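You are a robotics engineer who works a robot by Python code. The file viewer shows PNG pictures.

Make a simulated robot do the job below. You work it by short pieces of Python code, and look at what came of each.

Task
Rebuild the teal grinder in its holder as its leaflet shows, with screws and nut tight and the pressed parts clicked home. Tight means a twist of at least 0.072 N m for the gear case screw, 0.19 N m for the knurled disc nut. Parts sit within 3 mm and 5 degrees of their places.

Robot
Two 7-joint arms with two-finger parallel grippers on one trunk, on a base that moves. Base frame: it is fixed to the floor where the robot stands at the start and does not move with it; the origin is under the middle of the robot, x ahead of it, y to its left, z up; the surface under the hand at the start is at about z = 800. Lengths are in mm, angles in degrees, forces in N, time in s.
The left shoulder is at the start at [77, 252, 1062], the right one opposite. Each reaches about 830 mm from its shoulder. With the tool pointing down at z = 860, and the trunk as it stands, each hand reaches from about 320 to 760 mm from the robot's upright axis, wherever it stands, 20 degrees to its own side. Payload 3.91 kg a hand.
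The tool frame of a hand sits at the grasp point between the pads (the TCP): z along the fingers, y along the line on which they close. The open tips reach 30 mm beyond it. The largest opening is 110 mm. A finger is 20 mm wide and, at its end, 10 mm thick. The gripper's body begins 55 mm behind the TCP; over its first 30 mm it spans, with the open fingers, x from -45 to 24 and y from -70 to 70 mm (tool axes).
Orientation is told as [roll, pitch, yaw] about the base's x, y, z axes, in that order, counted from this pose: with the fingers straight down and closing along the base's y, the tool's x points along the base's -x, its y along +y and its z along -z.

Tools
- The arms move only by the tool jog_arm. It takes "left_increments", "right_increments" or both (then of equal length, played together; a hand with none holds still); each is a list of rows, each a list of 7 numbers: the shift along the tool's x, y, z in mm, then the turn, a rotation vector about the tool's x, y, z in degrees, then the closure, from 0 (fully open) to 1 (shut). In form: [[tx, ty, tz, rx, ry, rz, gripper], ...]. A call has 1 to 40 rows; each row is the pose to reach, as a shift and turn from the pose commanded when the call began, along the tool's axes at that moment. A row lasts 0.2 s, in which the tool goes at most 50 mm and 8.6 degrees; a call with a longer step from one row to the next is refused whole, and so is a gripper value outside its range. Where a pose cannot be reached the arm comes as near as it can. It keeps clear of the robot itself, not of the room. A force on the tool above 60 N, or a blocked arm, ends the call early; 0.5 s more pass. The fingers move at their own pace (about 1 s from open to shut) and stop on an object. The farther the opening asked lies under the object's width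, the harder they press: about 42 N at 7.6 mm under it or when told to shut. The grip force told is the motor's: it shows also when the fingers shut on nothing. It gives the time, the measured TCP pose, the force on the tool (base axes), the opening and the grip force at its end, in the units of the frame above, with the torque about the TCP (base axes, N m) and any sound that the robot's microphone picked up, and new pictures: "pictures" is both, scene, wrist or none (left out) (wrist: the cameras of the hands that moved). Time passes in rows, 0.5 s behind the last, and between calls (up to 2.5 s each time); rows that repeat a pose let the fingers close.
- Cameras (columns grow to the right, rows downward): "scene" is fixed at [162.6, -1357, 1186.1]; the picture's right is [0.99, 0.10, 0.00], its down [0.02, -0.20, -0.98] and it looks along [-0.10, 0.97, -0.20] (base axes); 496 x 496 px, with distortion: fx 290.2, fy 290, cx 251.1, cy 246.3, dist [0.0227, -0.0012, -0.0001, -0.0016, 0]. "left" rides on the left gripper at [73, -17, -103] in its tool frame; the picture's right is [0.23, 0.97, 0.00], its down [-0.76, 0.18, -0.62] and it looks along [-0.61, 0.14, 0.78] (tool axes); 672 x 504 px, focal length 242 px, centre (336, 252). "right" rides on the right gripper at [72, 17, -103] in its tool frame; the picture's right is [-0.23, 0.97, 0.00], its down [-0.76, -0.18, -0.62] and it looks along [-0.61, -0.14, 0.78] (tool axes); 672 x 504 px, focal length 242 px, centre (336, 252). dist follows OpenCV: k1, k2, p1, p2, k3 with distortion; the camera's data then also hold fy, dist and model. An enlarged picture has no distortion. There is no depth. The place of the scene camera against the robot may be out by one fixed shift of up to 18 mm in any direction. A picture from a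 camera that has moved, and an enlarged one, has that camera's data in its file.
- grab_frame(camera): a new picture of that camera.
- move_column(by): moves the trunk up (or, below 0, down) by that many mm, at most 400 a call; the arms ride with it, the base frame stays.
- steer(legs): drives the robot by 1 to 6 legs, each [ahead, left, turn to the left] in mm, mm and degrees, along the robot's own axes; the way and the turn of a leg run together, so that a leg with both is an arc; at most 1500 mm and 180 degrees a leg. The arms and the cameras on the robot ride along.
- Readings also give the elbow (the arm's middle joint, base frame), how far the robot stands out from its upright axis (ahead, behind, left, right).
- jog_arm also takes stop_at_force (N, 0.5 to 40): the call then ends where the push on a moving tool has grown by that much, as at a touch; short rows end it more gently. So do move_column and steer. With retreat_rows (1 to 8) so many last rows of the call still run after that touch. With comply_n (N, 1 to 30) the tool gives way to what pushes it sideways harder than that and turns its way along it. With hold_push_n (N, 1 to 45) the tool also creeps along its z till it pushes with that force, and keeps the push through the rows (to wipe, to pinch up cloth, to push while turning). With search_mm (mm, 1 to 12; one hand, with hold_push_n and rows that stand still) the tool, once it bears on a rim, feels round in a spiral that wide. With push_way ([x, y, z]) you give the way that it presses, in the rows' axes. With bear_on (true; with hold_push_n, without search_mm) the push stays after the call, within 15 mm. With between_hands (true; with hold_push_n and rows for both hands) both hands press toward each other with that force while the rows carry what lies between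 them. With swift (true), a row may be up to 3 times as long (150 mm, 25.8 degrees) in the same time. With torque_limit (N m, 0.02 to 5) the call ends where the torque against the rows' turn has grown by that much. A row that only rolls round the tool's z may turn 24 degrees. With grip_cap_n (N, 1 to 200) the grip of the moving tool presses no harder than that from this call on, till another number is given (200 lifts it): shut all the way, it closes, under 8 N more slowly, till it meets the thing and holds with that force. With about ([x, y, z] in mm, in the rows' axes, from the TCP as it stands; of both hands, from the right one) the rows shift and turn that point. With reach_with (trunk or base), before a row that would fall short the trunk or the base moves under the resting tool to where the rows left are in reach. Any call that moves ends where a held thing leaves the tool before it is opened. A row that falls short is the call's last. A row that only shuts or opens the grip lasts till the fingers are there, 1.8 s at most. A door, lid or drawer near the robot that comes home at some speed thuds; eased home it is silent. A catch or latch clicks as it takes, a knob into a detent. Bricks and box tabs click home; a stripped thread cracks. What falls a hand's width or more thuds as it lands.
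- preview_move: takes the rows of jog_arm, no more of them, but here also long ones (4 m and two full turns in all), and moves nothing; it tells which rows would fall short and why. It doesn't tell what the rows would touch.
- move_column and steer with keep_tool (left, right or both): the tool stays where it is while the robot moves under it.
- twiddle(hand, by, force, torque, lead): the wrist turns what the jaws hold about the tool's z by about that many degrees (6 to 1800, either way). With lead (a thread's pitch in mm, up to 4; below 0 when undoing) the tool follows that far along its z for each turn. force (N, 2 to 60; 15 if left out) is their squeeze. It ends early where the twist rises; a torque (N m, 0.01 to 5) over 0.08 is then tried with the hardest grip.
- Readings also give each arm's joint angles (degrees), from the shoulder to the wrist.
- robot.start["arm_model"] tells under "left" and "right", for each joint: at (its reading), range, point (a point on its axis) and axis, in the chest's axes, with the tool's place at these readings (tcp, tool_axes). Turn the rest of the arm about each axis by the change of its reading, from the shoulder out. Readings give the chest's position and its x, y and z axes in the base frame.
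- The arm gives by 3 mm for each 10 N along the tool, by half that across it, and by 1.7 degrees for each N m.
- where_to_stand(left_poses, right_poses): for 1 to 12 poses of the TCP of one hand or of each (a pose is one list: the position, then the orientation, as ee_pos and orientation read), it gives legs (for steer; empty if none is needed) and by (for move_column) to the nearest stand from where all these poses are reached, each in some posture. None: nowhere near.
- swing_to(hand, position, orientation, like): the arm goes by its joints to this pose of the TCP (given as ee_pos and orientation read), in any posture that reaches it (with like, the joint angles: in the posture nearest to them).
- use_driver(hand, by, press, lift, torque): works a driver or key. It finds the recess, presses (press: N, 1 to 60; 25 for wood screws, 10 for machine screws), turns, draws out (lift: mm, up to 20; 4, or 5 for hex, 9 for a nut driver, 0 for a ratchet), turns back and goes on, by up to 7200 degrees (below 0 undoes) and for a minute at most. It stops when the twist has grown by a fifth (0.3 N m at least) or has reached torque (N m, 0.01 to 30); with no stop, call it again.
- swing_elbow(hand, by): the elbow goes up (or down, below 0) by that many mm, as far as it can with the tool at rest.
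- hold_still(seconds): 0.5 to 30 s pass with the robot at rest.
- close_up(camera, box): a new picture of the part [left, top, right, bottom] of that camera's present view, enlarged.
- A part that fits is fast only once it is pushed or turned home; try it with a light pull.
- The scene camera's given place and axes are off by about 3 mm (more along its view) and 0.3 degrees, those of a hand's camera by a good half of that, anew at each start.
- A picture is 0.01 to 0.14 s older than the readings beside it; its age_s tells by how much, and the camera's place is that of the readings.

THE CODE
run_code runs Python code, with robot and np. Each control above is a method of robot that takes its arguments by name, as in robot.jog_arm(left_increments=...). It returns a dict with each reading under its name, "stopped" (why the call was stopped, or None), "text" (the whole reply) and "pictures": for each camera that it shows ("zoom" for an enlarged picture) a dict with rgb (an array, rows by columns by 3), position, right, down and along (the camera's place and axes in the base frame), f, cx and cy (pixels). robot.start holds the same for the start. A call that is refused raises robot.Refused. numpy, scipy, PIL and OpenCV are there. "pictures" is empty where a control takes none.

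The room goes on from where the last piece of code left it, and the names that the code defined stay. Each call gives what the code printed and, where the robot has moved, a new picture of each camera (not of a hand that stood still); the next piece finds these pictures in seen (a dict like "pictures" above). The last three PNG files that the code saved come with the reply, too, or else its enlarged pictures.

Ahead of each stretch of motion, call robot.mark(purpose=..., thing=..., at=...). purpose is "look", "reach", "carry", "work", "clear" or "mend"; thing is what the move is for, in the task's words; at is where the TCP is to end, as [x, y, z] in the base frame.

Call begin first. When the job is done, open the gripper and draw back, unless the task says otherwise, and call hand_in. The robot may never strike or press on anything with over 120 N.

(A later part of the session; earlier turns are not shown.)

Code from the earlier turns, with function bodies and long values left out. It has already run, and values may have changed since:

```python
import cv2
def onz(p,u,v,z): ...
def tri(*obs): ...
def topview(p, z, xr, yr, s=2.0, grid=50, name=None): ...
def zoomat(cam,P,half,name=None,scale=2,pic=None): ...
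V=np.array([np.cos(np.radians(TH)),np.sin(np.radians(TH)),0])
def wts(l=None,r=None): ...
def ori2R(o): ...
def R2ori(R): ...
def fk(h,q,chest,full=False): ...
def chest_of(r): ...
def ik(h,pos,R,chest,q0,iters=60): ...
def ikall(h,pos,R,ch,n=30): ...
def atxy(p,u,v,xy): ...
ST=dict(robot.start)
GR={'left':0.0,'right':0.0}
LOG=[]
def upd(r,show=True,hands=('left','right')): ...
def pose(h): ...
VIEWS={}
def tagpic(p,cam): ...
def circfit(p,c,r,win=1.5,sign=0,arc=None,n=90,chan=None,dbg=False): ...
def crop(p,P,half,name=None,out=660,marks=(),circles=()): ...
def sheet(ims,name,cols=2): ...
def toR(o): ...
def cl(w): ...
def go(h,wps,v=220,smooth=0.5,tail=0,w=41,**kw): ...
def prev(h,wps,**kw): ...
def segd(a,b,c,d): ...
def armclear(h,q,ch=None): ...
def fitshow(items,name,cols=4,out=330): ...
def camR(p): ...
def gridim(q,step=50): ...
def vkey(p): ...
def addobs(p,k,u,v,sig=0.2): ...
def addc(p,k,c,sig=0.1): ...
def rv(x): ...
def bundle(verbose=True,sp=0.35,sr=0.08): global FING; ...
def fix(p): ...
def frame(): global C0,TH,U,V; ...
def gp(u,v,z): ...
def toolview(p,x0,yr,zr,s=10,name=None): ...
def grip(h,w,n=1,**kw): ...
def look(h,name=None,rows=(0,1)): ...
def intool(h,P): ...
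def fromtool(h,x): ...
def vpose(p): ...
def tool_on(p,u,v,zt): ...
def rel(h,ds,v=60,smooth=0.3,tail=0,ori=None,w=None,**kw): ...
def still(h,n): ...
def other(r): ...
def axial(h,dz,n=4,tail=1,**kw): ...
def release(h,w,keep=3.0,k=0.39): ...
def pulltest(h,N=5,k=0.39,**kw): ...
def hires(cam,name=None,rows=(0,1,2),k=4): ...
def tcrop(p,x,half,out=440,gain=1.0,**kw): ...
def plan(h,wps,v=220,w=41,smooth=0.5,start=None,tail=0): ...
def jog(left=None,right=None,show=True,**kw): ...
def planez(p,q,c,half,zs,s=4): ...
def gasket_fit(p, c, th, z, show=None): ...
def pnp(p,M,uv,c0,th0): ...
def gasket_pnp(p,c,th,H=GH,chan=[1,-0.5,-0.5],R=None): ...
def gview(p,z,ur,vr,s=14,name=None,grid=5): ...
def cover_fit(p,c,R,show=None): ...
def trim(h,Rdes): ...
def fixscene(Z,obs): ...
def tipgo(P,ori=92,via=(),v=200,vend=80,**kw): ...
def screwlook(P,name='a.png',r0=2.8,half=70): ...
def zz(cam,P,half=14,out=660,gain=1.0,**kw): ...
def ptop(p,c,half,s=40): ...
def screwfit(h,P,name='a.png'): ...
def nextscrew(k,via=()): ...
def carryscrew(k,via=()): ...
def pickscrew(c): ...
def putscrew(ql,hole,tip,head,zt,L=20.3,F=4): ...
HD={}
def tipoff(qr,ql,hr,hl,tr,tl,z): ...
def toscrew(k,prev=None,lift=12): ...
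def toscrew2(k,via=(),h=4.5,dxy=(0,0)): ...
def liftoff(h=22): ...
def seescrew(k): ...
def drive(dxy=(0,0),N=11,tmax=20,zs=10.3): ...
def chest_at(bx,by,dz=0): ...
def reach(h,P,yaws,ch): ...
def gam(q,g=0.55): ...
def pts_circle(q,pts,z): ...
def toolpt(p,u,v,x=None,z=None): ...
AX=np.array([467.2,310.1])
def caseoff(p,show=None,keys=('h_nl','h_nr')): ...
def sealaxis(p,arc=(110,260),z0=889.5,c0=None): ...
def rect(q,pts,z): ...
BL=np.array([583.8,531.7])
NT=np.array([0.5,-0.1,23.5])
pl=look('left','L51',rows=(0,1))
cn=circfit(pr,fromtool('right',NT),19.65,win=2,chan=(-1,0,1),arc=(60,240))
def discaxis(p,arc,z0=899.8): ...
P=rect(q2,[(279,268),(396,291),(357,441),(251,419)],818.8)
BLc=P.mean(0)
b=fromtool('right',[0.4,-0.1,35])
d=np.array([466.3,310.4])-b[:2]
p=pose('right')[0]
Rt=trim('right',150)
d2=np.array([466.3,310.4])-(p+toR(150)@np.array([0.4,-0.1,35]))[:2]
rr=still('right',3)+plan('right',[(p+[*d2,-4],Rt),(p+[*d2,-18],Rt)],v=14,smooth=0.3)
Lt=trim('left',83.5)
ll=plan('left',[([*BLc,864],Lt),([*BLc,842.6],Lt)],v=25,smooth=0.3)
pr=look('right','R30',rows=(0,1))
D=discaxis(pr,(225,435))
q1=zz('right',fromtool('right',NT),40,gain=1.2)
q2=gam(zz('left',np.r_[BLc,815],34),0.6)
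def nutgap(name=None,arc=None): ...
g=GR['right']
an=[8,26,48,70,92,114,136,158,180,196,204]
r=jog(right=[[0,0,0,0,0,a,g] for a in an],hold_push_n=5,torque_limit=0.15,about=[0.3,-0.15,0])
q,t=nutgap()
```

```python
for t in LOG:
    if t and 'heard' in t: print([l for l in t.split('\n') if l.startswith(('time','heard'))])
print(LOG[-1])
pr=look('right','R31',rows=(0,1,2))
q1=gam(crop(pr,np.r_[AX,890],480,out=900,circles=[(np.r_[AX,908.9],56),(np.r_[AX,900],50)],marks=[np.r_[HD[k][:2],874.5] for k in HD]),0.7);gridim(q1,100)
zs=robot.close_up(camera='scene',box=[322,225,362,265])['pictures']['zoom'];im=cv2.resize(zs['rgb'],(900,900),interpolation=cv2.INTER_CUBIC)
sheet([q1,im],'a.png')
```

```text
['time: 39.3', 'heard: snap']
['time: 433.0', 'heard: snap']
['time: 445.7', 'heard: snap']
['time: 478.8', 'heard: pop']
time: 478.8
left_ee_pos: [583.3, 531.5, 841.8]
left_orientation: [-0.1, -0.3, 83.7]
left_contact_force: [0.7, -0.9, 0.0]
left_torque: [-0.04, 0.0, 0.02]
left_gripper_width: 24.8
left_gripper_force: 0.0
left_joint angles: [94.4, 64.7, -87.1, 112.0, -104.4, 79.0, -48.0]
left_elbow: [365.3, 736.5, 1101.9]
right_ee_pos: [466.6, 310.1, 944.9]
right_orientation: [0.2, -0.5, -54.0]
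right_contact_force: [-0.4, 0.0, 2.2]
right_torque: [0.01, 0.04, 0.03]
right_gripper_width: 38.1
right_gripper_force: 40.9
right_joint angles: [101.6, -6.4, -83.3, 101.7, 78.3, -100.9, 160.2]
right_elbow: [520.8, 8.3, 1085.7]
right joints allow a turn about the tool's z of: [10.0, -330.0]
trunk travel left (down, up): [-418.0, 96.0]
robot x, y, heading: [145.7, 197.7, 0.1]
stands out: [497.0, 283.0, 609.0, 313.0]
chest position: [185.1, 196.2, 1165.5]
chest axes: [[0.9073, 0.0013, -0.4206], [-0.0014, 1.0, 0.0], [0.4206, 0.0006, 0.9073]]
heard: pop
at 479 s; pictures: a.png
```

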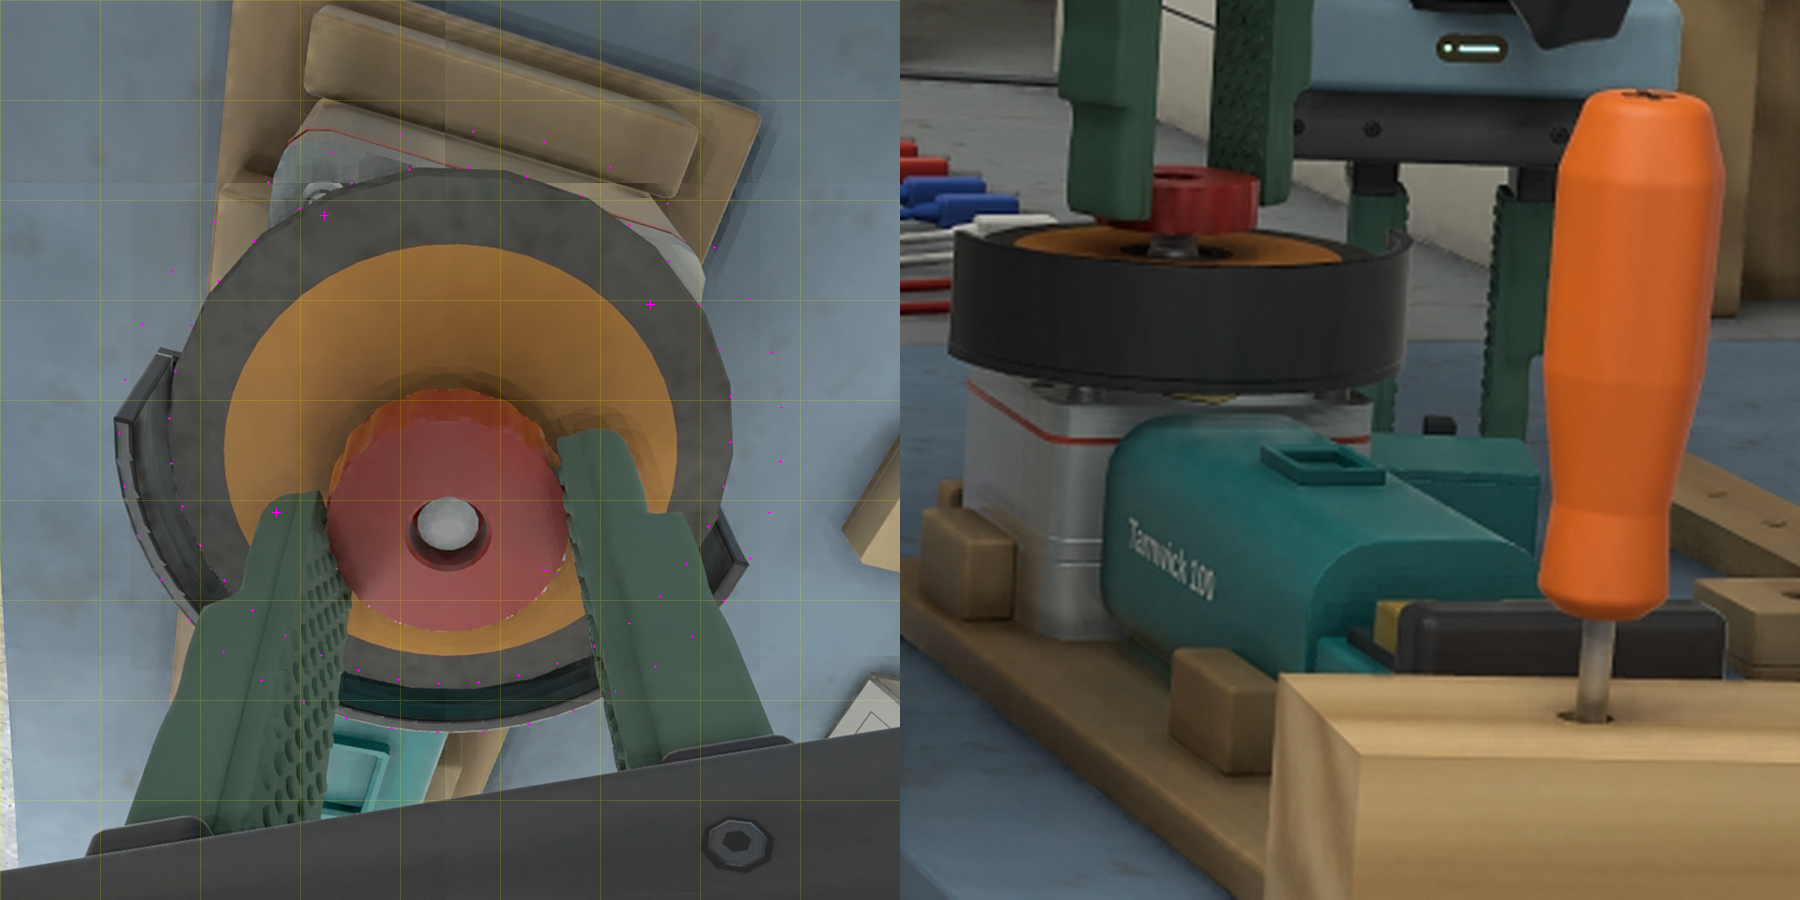

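```python
def spintop(q,guess=None):
    c0=fromtool('right',[0.3,-0.15,27.0]) if guess is None else guess
    cs=circfit(q,c0,4.95,win=0.8,sign=-1);o=q['position'];S=o+(cs[0]-o)*4.95/cs[1];return intool('right',S).round(2),intool('right',cs[0]).round(2),round(cs[1],3)
def side():
    zs=robot.close_up(camera='scene',box=[322,228,346,252])['pictures']['zoom'];return cv2.resize(zs['rgb'],(660,660),interpolation=cv2.INTER_CUBIC)
q0=zz('right',fromtool('right',NT),40,gain=1.2);print(spintop(q0));s0=side()
robot.mark(purpose='work',thing='knurled disc nut',at=pose('right')[0].tolist())
r=pulltest('right',N=6)
q1,t=nutgap();print(spintop(q1));s1=side();sheet([q0,q1,s0,s1],'a.png')
```

```text
(array([ 1.16,  0.04, 25.77]), array([ 0.46, -0.12, 27.  ]), np.float64(4.997))
t=480.1 stopped=None
 right [466.7, 310.5, 945.2] [-0.1, -0.5, -53.8] F=[-0.3, -0.5, -3.1] T=[-0.04, -0.05, -0.01] w=38.1 gf=41.5 q=[102, -6, -83, 102, 78, -101, 160]
  left_mean force: [0.01, 0.37, -0.09]
  right_mean force: [0.03, 0.16, -2.44]
  right joints allow a turn about the tool's z of: [10.0, -330.0]
[]
disc top in tool [-1.01 -0.18 44.38] nut r 20.3 [ 1.98  0.05 23.49]
(array([ 1.19,  0.04, 25.73]), array([ 0.46, -0.12, 27.  ]), np.float64(4.998))
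at 480 s; pictures: scene, a.png
```

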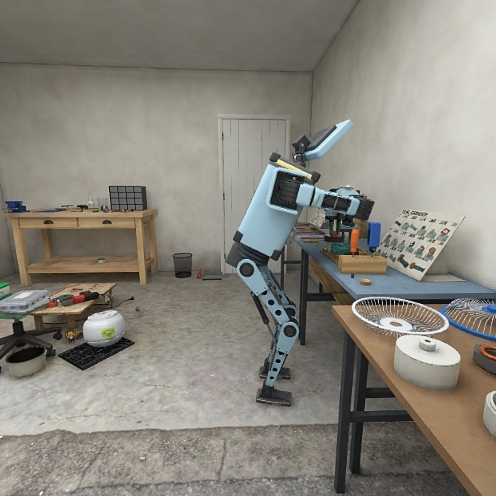

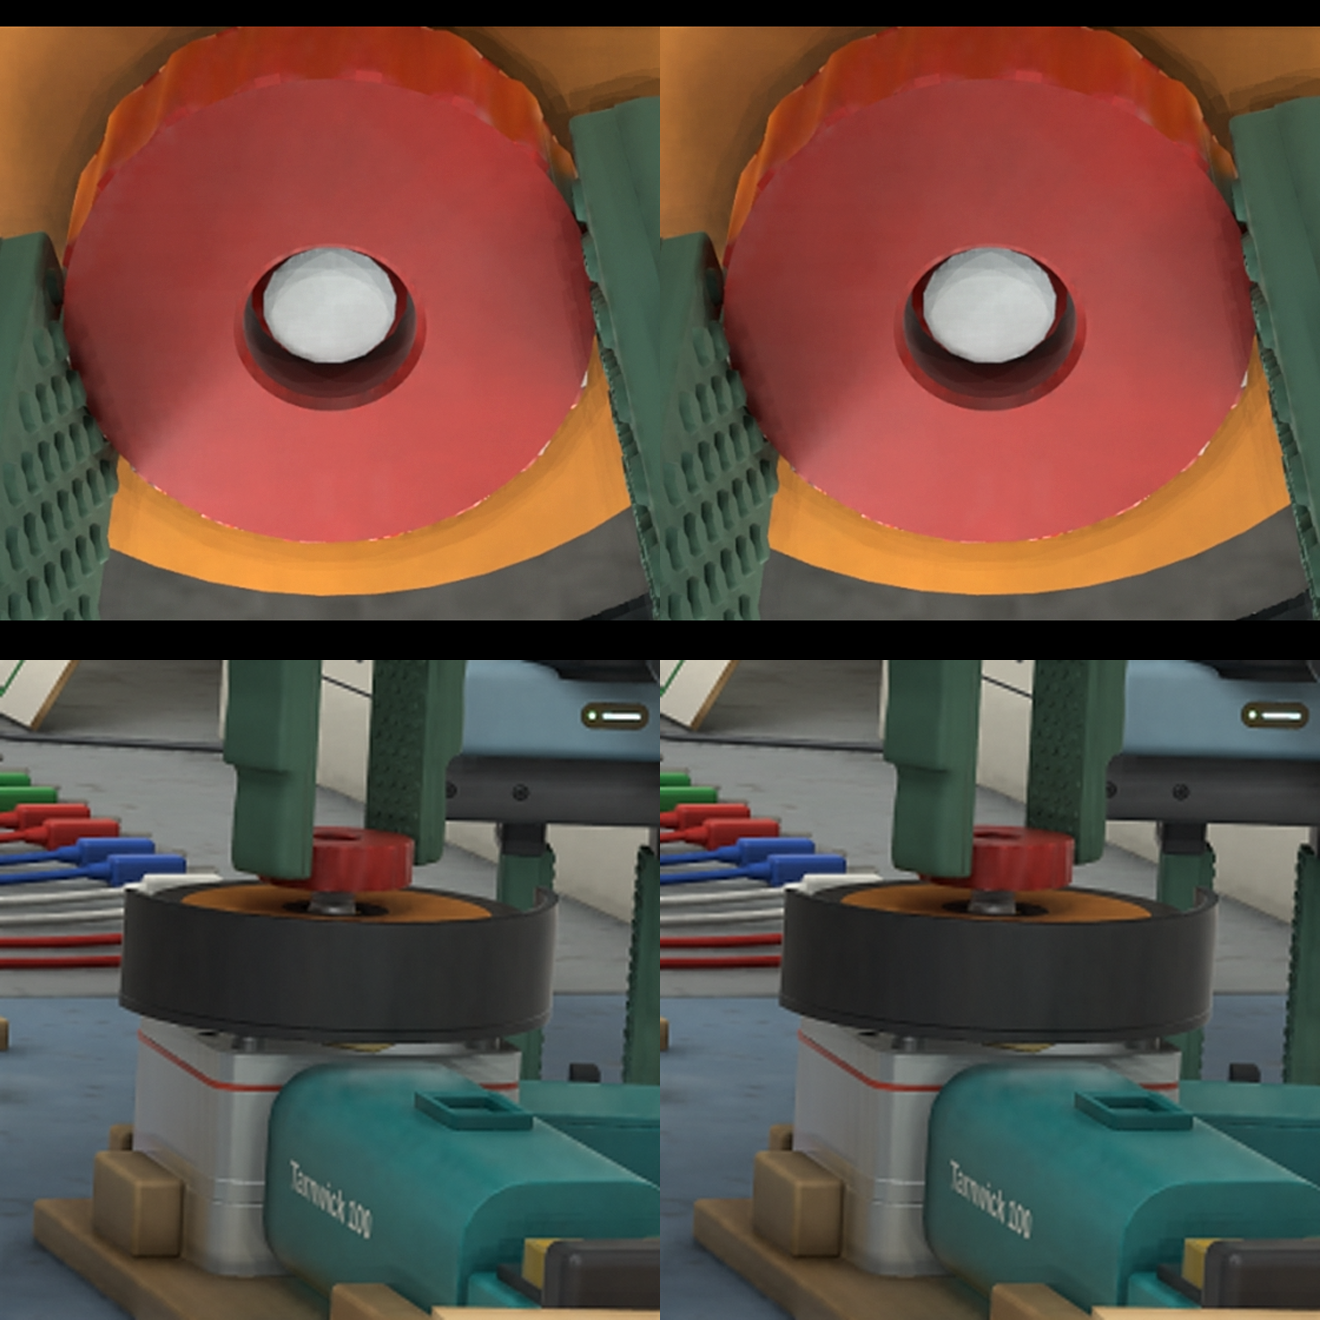

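```python
r=axial('right',-2.0,n=3,tail=3)
q1,t=nutgap();print(spintop(q1));s2=side();sheet([s1,s2],'a.png')
```

```text
t=481.4 stopped=None
 right [466.9, 309.7, 946.9] [-0.1, -0.5, -53.8] F=[0.0, 0.3, -3.4] T=[0.0, 0.0, 0.0] w=38.1 gf=41.4 q=[102, -7, -83, 102, 79, -101, 160]
  left_mean force: [-0.05, 0.34, -0.06]
  right_mean force: [0.19, 0.24, -2.93]
  right joints allow a turn about the tool's z of: [10.0, -330.0]
  heard: pop
['heard: pop']
disc top in tool [-0.55 -0.21 45.61] nut r 19.88 [ 1.37 -0.18 23.49]
(array([ 1.18,  0.04, 25.75]), array([ 0.47, -0.12, 27.  ]), np.float64(4.998))
at 481 s; pictures: scene, a.png
```

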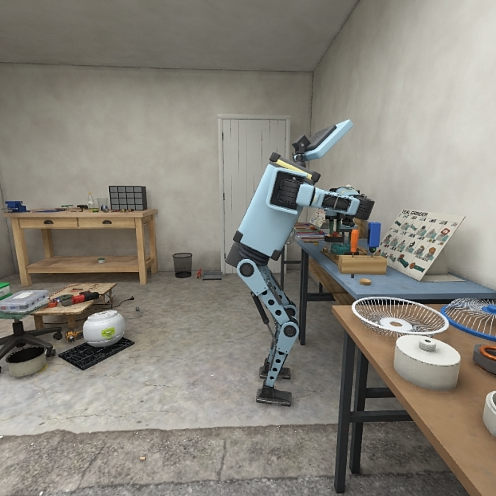

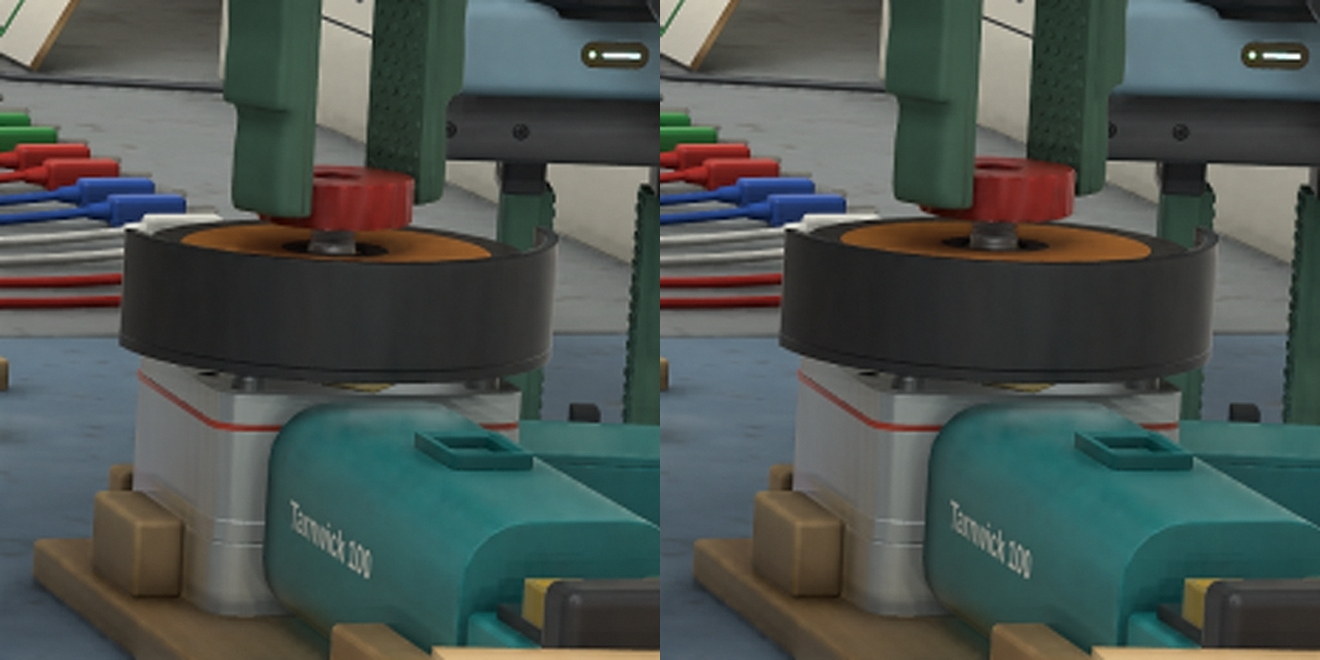

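```python
robot.mark(purpose='mend',thing='spindle',at=(pose('right')[0]+[0,0,-2]).tolist())
r=jog(right=still('right',8),hold_push_n=20);other(r)
q1,t=nutgap();print(spintop(q1));s3=side();sheet([s1,s3],'a.png')
```

```text
t=483.2 stopped=None
 right [466.6, 309.3, 943.5] [0.3, -0.5, -53.7] F=[1.1, -1.7, 18.2] T=[-0.01, 0.0, 0.04] w=38.1 gf=41.2 q=[101, -6, -83, 102, 78, -101, 160]
  left_mean force: [-0.06, 0.1, -0.09]
  right_mean force: [0.5, -1.79, 15.51]
  right joints allow a turn about the tool's z of: [10.0, -330.0]
[]
disc top in tool [-0.99 -0.23 42.34] nut r 20.29 [ 2.29  0.2  23.49]
(array([ 1.16,  0.06, 24.99]), array([ 1.0e-02, -2.0e-01,  2.7e+01]), np.float64(5.027))
at 483 s; pictures: scene, right, a.png
```

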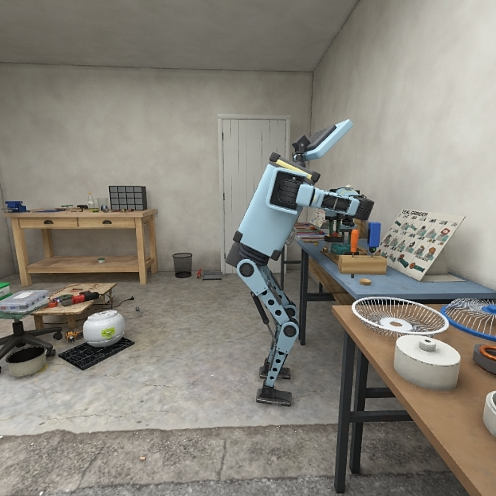

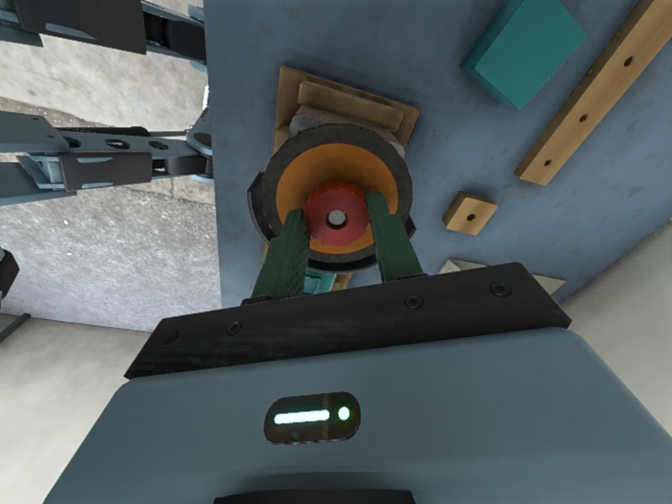

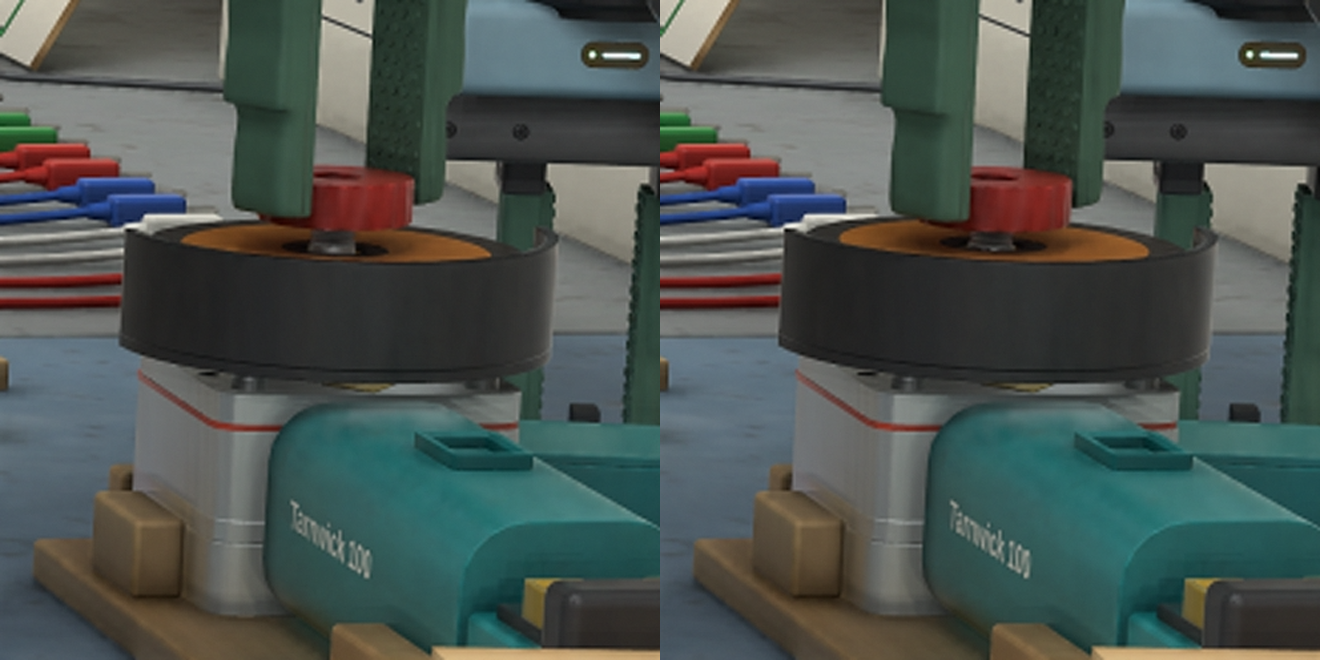

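```python
pr=look('right','R32',rows=(0,1))
cor={}
ims=[]
for k in('L48','L50','R31','R32'):
    v=VIEWS[k]
    for sgn in(1,-1):
        X=np.r_[AX+sgn*55*V[:2],909.3]
        q=gam(crop(v,X,45,out=330),0.5);gridim(q,55);cor[k,sgn]=q;ims.append(q)
sheet(ims,'a.png',cols=4)
for t in LOG:
    if t and ('time: 3' in t[:8] or 'time: 4' in t[:8]) and float(t.split('\n')[0].split(':')[1])<45: print(' | '.join(l for l in t.split('\n') if l.startswith(('time','left_ee','left_con','stopped','heard','left_mean'))))
```

```text
time: 4.6 | left_ee_pos: [522.4, 549.8, 1071.5] | left_contact_force: [-0.6, 0.4, 0.1]
time: 30.7 | left_ee_pos: [466.9, 309.6, 868.1] | left_contact_force: [-1.8, 5.2, 32.1] | left_mean force: [-1.48, 4.2, 26.13]
time: 31.8 | left_ee_pos: [467.3, 309.5, 868.1] | left_contact_force: [1.4, 0.4, 2.7]
time: 34.4 | left_ee_pos: [626.4, 312.5, 890.8] | left_contact_force: [1.4, -0.6, 0.1]
time: 34.9 | left_ee_pos: [625.9, 312.3, 890.8] | left_contact_force: [0.6, 0.0, 0.2] | left_mean force: [0.3, 0.01, -0.2]
time: 37.5 | left_ee_pos: [466.8, 308.4, 943.6] | left_contact_force: [0.1, 0.3, -1.0]
time: 39.3 | left_ee_pos: [467.3, 309.4, 919.6] | left_contact_force: [-1.4, 1.7, 3.4] | heard: snap
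time: 40.6 | left_ee_pos: [467.3, 309.3, 919.6] | left_contact_force: [-3.5, 3.1, 23.0] | left_mean force: [-3.2, 2.9, 21.65]
time: 41.9 | left_ee_pos: [467.5, 309.5, 919.6] | left_contact_force: [-1.4, -0.8, -7.3] | left_mean force: [-0.58, -0.8, -6.57]
time: 42.7 | left_ee_pos: [468.2, 310.4, 919.4] | left_contact_force: [0.2, 0.6, -0.4]
at 483 s; pictures: a.png
```

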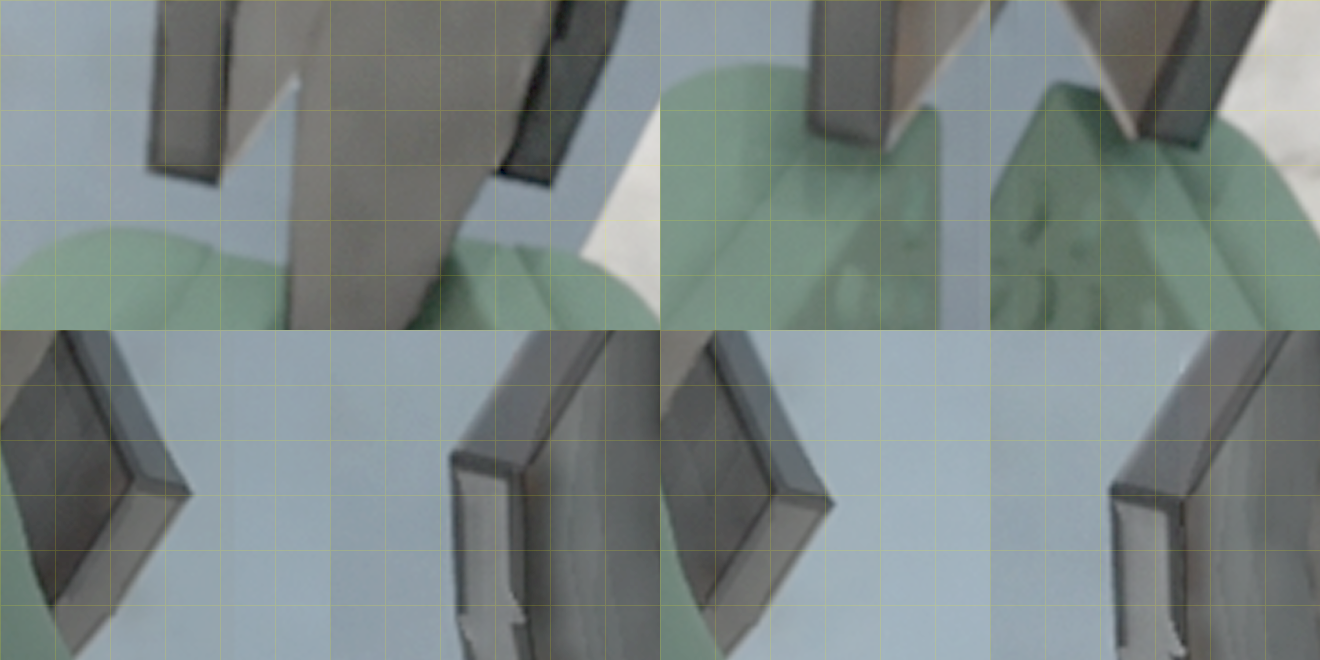

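```python
px={'L48':((147,171),(223,188)),'L50':((146,135),(210,152)),'R31':((193,164),(120,124)),'R32':((175,174),(119,158))}
from scipy.optimize import brentq
for k,(a,b) in px.items():
    v=VIEWS[k]
    f=lambda z:np.linalg.norm(onz(cor[k,1],*a,z)-onz(cor[k,-1],*b,z))-112
    zw=brentq(f,890,930);A=onz(cor[k,1],*a,zw);B=onz(cor[k,-1],*b,zw);M=(A+B)/2
    t,R=vpose(v);yaw=np.degrees(np.arctan2(-R[1,0],-R[0,0]))+180
    c,r,e=circfit(v,np.r_[M[:2],zw-9 if k!='L48' else zw+5.5],40.5,win=3,chan=(-1,0,1),arc=(yaw-100,yaw+100));o=v['position'];D=o+(c-o)*40.5/r
    cs,rs,e=circfit(v,np.r_[M[:2],zw+9.5],4.95,win=0.7,sign=-1);S=o+(cs-o)*4.95/rs
    d=cs-o;s=((M[:2]-o[:2])@d[:2])/(d[:2]@d[:2]);S2=o+s*d
    print(k,'wall z %.2f'%zw,'mid',M[:2].round(2),'dir %.2f'%np.degrees(np.arctan2(*(A-B)[[1,0]])),'| disc-wall',(D-M).round(2),'| spindle by r',(S-M).round(2),'by axis',(S2-M).round(2),round(e,3))
```

```text
L48 wall z 911.47 mid [466.39 309.43] dir 8.41 | disc-wall [-0.79  0.84  4.64] | spindle by r [-0.26  0.5   9.57] by axis [-0.04 -0.02 10.66] 0.027
L50 wall z 909.49 mid [466.97 308.95] dir 8.43 | disc-wall [-0.34  1.53 -9.35] | spindle by r [ 3.86 -8.79 25.9 ] by axis [-0.04 -0.02  8.71] 0.086
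R31 wall z 910.67 mid [466.45 311.63] dir 7.93 | disc-wall [ 1.11 -2.41 -9.89] | spindle by r [-0.49 -0.27  9.26] by axis [-0.51 -0.22  9.35] 0.026
R32 wall z 909.94 mid [466.51 310.1 ] dir 8.36 | disc-wall [ 0.88 -1.89 -8.74] | spindle by r [-0.51  0.51  9.36] by axis [-0.24 -0.11  8.24] 0.03
at 483 s; pictures: none, as the robot has not moved
```

```python
robot.mark(purpose='mend',thing='spindle',at=(pose('right')[0]+[0,0,10]).tolist())
r=axial('right',-7.6,n=3,tail=0)
g=GR['right'];r=jog(right=[[0,0,-d,0,0,0,g] for d in(0.7,2,3.5,5,6.5,8,9.3,10)],stop_at_force=5);other(r)
q1,t=nutgap();print(spintop(q1));s4=side();sheet([s3,s4],'a.png')
```

```text
t=484.0 stopped=None
 right [466.8, 309.1, 943.7] [0.2, -0.3, -53.7] F=[0.0, 0.9, 1.1] T=[0.11, -0.04, -0.02] w=38.1 gf=41.4 q=[101, -6, -83, 102, 78, -101, 160]
  right joints allow a turn about the tool's z of: [10.0, -330.0]
[]
t=486.0 stopped=stopped in row 7 (right hand): the force on the tool changed by as much as was asked; the commanded pose now lies on the row's line, as far along as the tool got
 right [467.1, 309.9, 948.6] [0.0, -0.5, -53.8] F=[0.0, 0.1, -3.5] T=[-0.01, 0.04, 0.01] w=38.1 gf=41.5 q=[102, -7, -83, 102, 78, -102, 160]
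  right joints allow a turn about the tool's z of: [10.0, -330.0]
  stopped in row 7 (right hand): the force on the tool changed by as much as was asked; the commanded pose now lies on the row's line, as far along as the tool got
["stopped in row 7 (right hand): the force on the tool changed by as much as was asked; the commanded pose now lies on the row's line, as far along as the tool got"]
disc top in tool [-0.41 -0.11 45.07] nut r 20.46 [ 2.65 -0.12 23.48]
(array([ 1.17,  0.06, 25.04]), array([ 0.04, -0.2 , 27.  ]), np.float64(5.025))
at 486 s; pictures: scene, right, a.png
```

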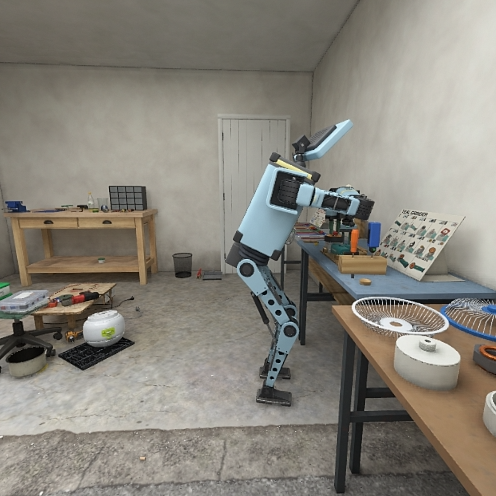

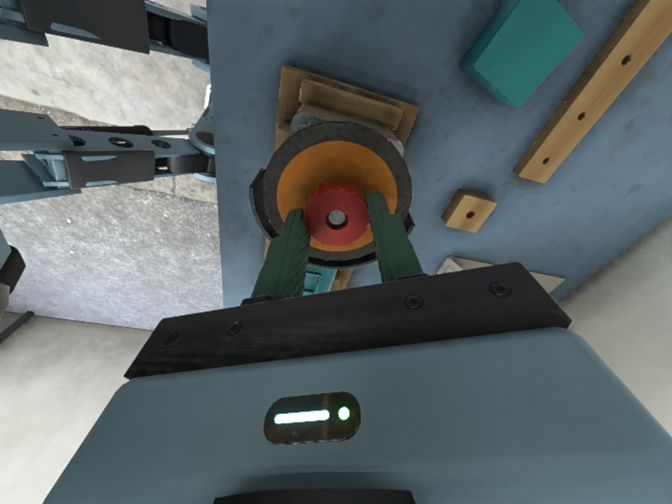

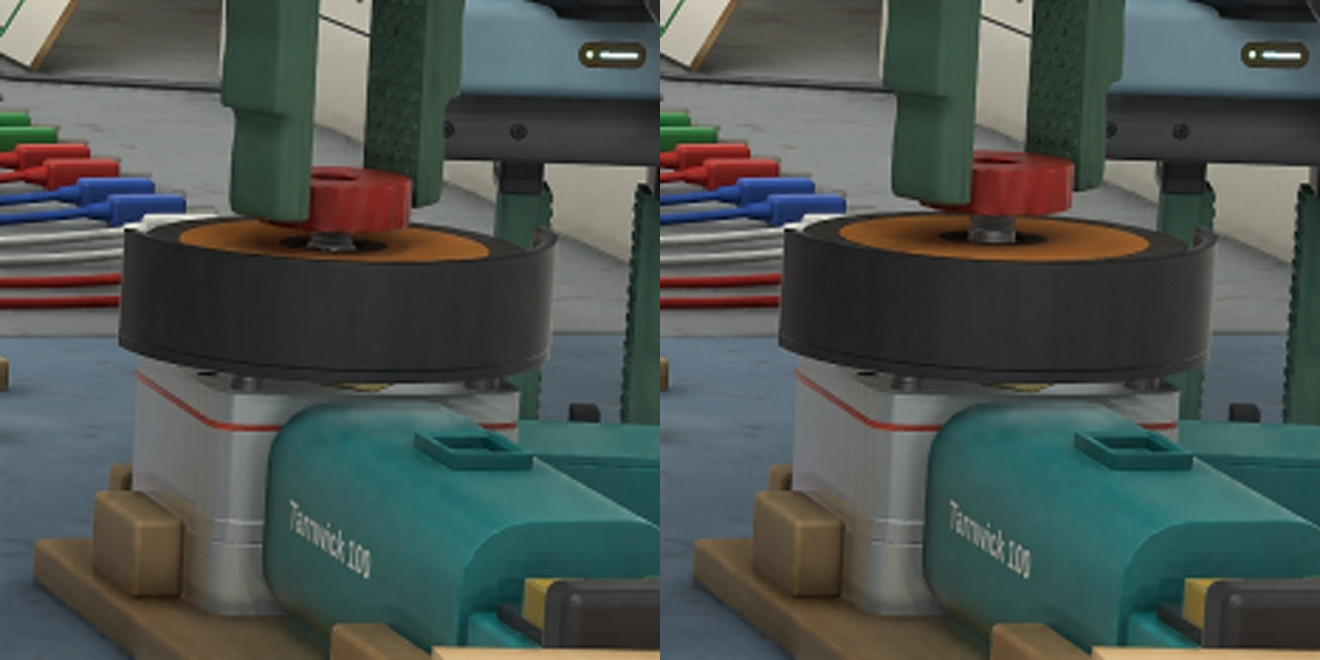

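```python
g=GR['right'];r=jog(right=[[0,0,-d,0,0,0,g] for d in(0.7,2,3.3,4.6,5.8,6.5)],stop_at_force=4);other(r)
q1,t=nutgap();print(spintop(q1));s5=side();sheet([s4,s5],'a.png')
```

```text
t=487.4 stopped=stopped in row 4 (right hand): the force on the tool changed by as much as was asked; the commanded pose now lies on the row's line, as far along as the tool got
 right [467.5, 310.0, 948.7] [0.0, -0.5, -53.8] F=[0.4, 0.0, -3.5] T=[-0.01, 0.01, -0.02] w=38.1 gf=41.8 q=[102, -7, -83, 102, 78, -102, 160]
  right joints allow a turn about the tool's z of: [10.0, -330.0]
  stopped in row 4 (right hand): the force on the tool changed by as much as was asked; the commanded pose now lies on the row's line, as far along as the tool got
["stopped in row 4 (right hand): the force on the tool changed by as much as was asked; the commanded pose now lies on the row's line, as far along as the tool got"]
disc top in tool [-0.42 -0.11 45.09] nut r 20.69 [ 2.99 -0.35 23.48]
(array([ 1.14,  0.05, 25.09]), array([ 0.04, -0.19, 27.  ]), np.float64(5.023))
at 487 s; pictures: scene, a.png
```

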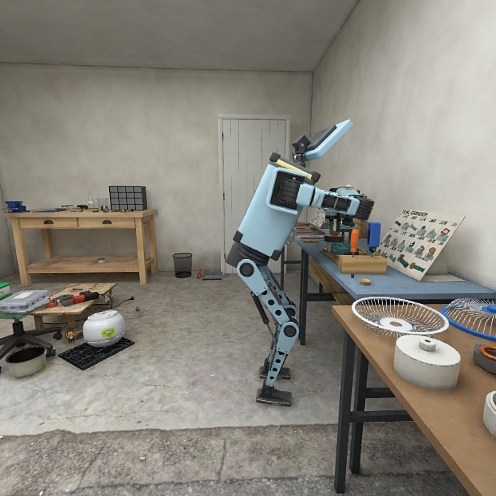

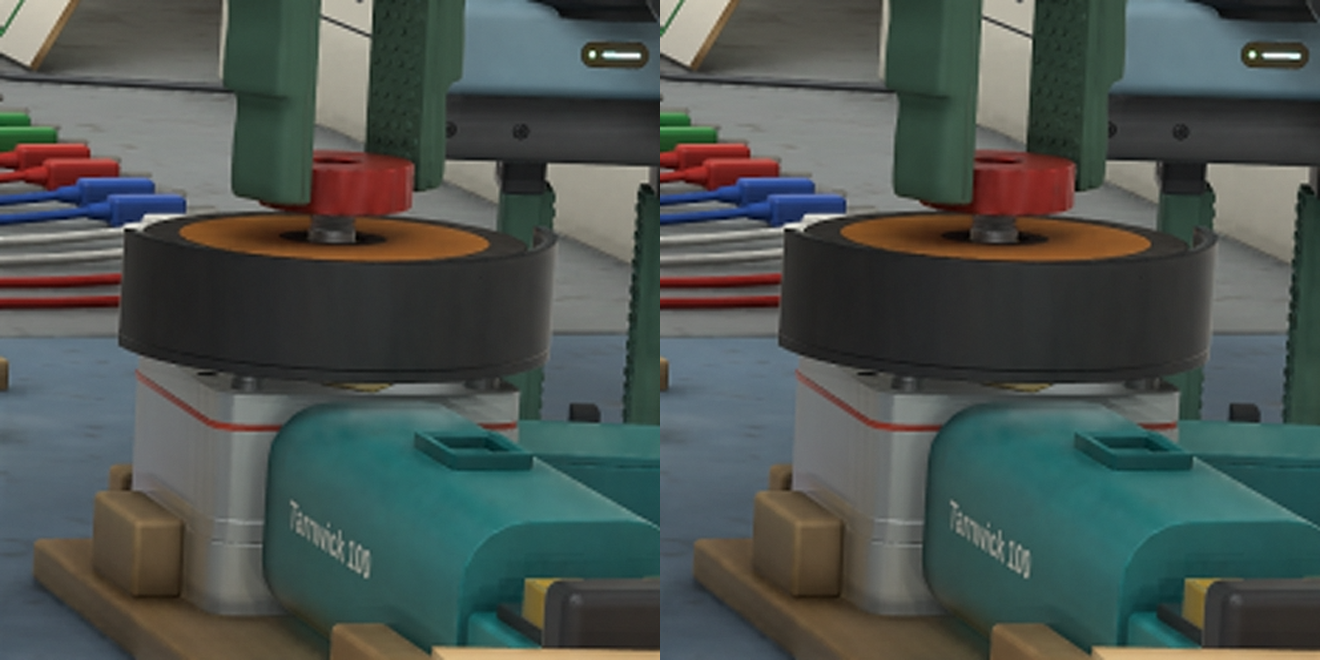

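```python
robot.mark(purpose='mend',thing='spindle',at=(pose('right')[0]+[0,0,-5]).tolist())
r=jog(right=still('right',8),hold_push_n=18);other(r)
q1,t=nutgap();print(spintop(q1));s6=side();sheet([s3,s6],'a.png')
```

```text
t=489.1 stopped=None
 right [466.8, 311.0, 943.3] [0.1, -0.5, -53.8] F=[1.2, -1.9, 16.2] T=[-0.13, 0.05, 0.0] w=38.1 gf=41.0 q=[101, -7, -83, 101, 78, -101, 160]
  left_mean force: [0.07, -0.17, -0.02]
  right_mean force: [0.08, -1.37, 13.62]
  right joints allow a turn about the tool's z of: [10.0, -330.0]
[]
disc top in tool [-1.07 -0.28 42.15] nut r 21.9 [ 3.68  0.69 23.47]
(array([ 0.98,  0.03, 25.11]), array([-0.11, -0.22, 27.  ]), np.float64(5.023))
at 489 s; pictures: scene, right, a.png
```

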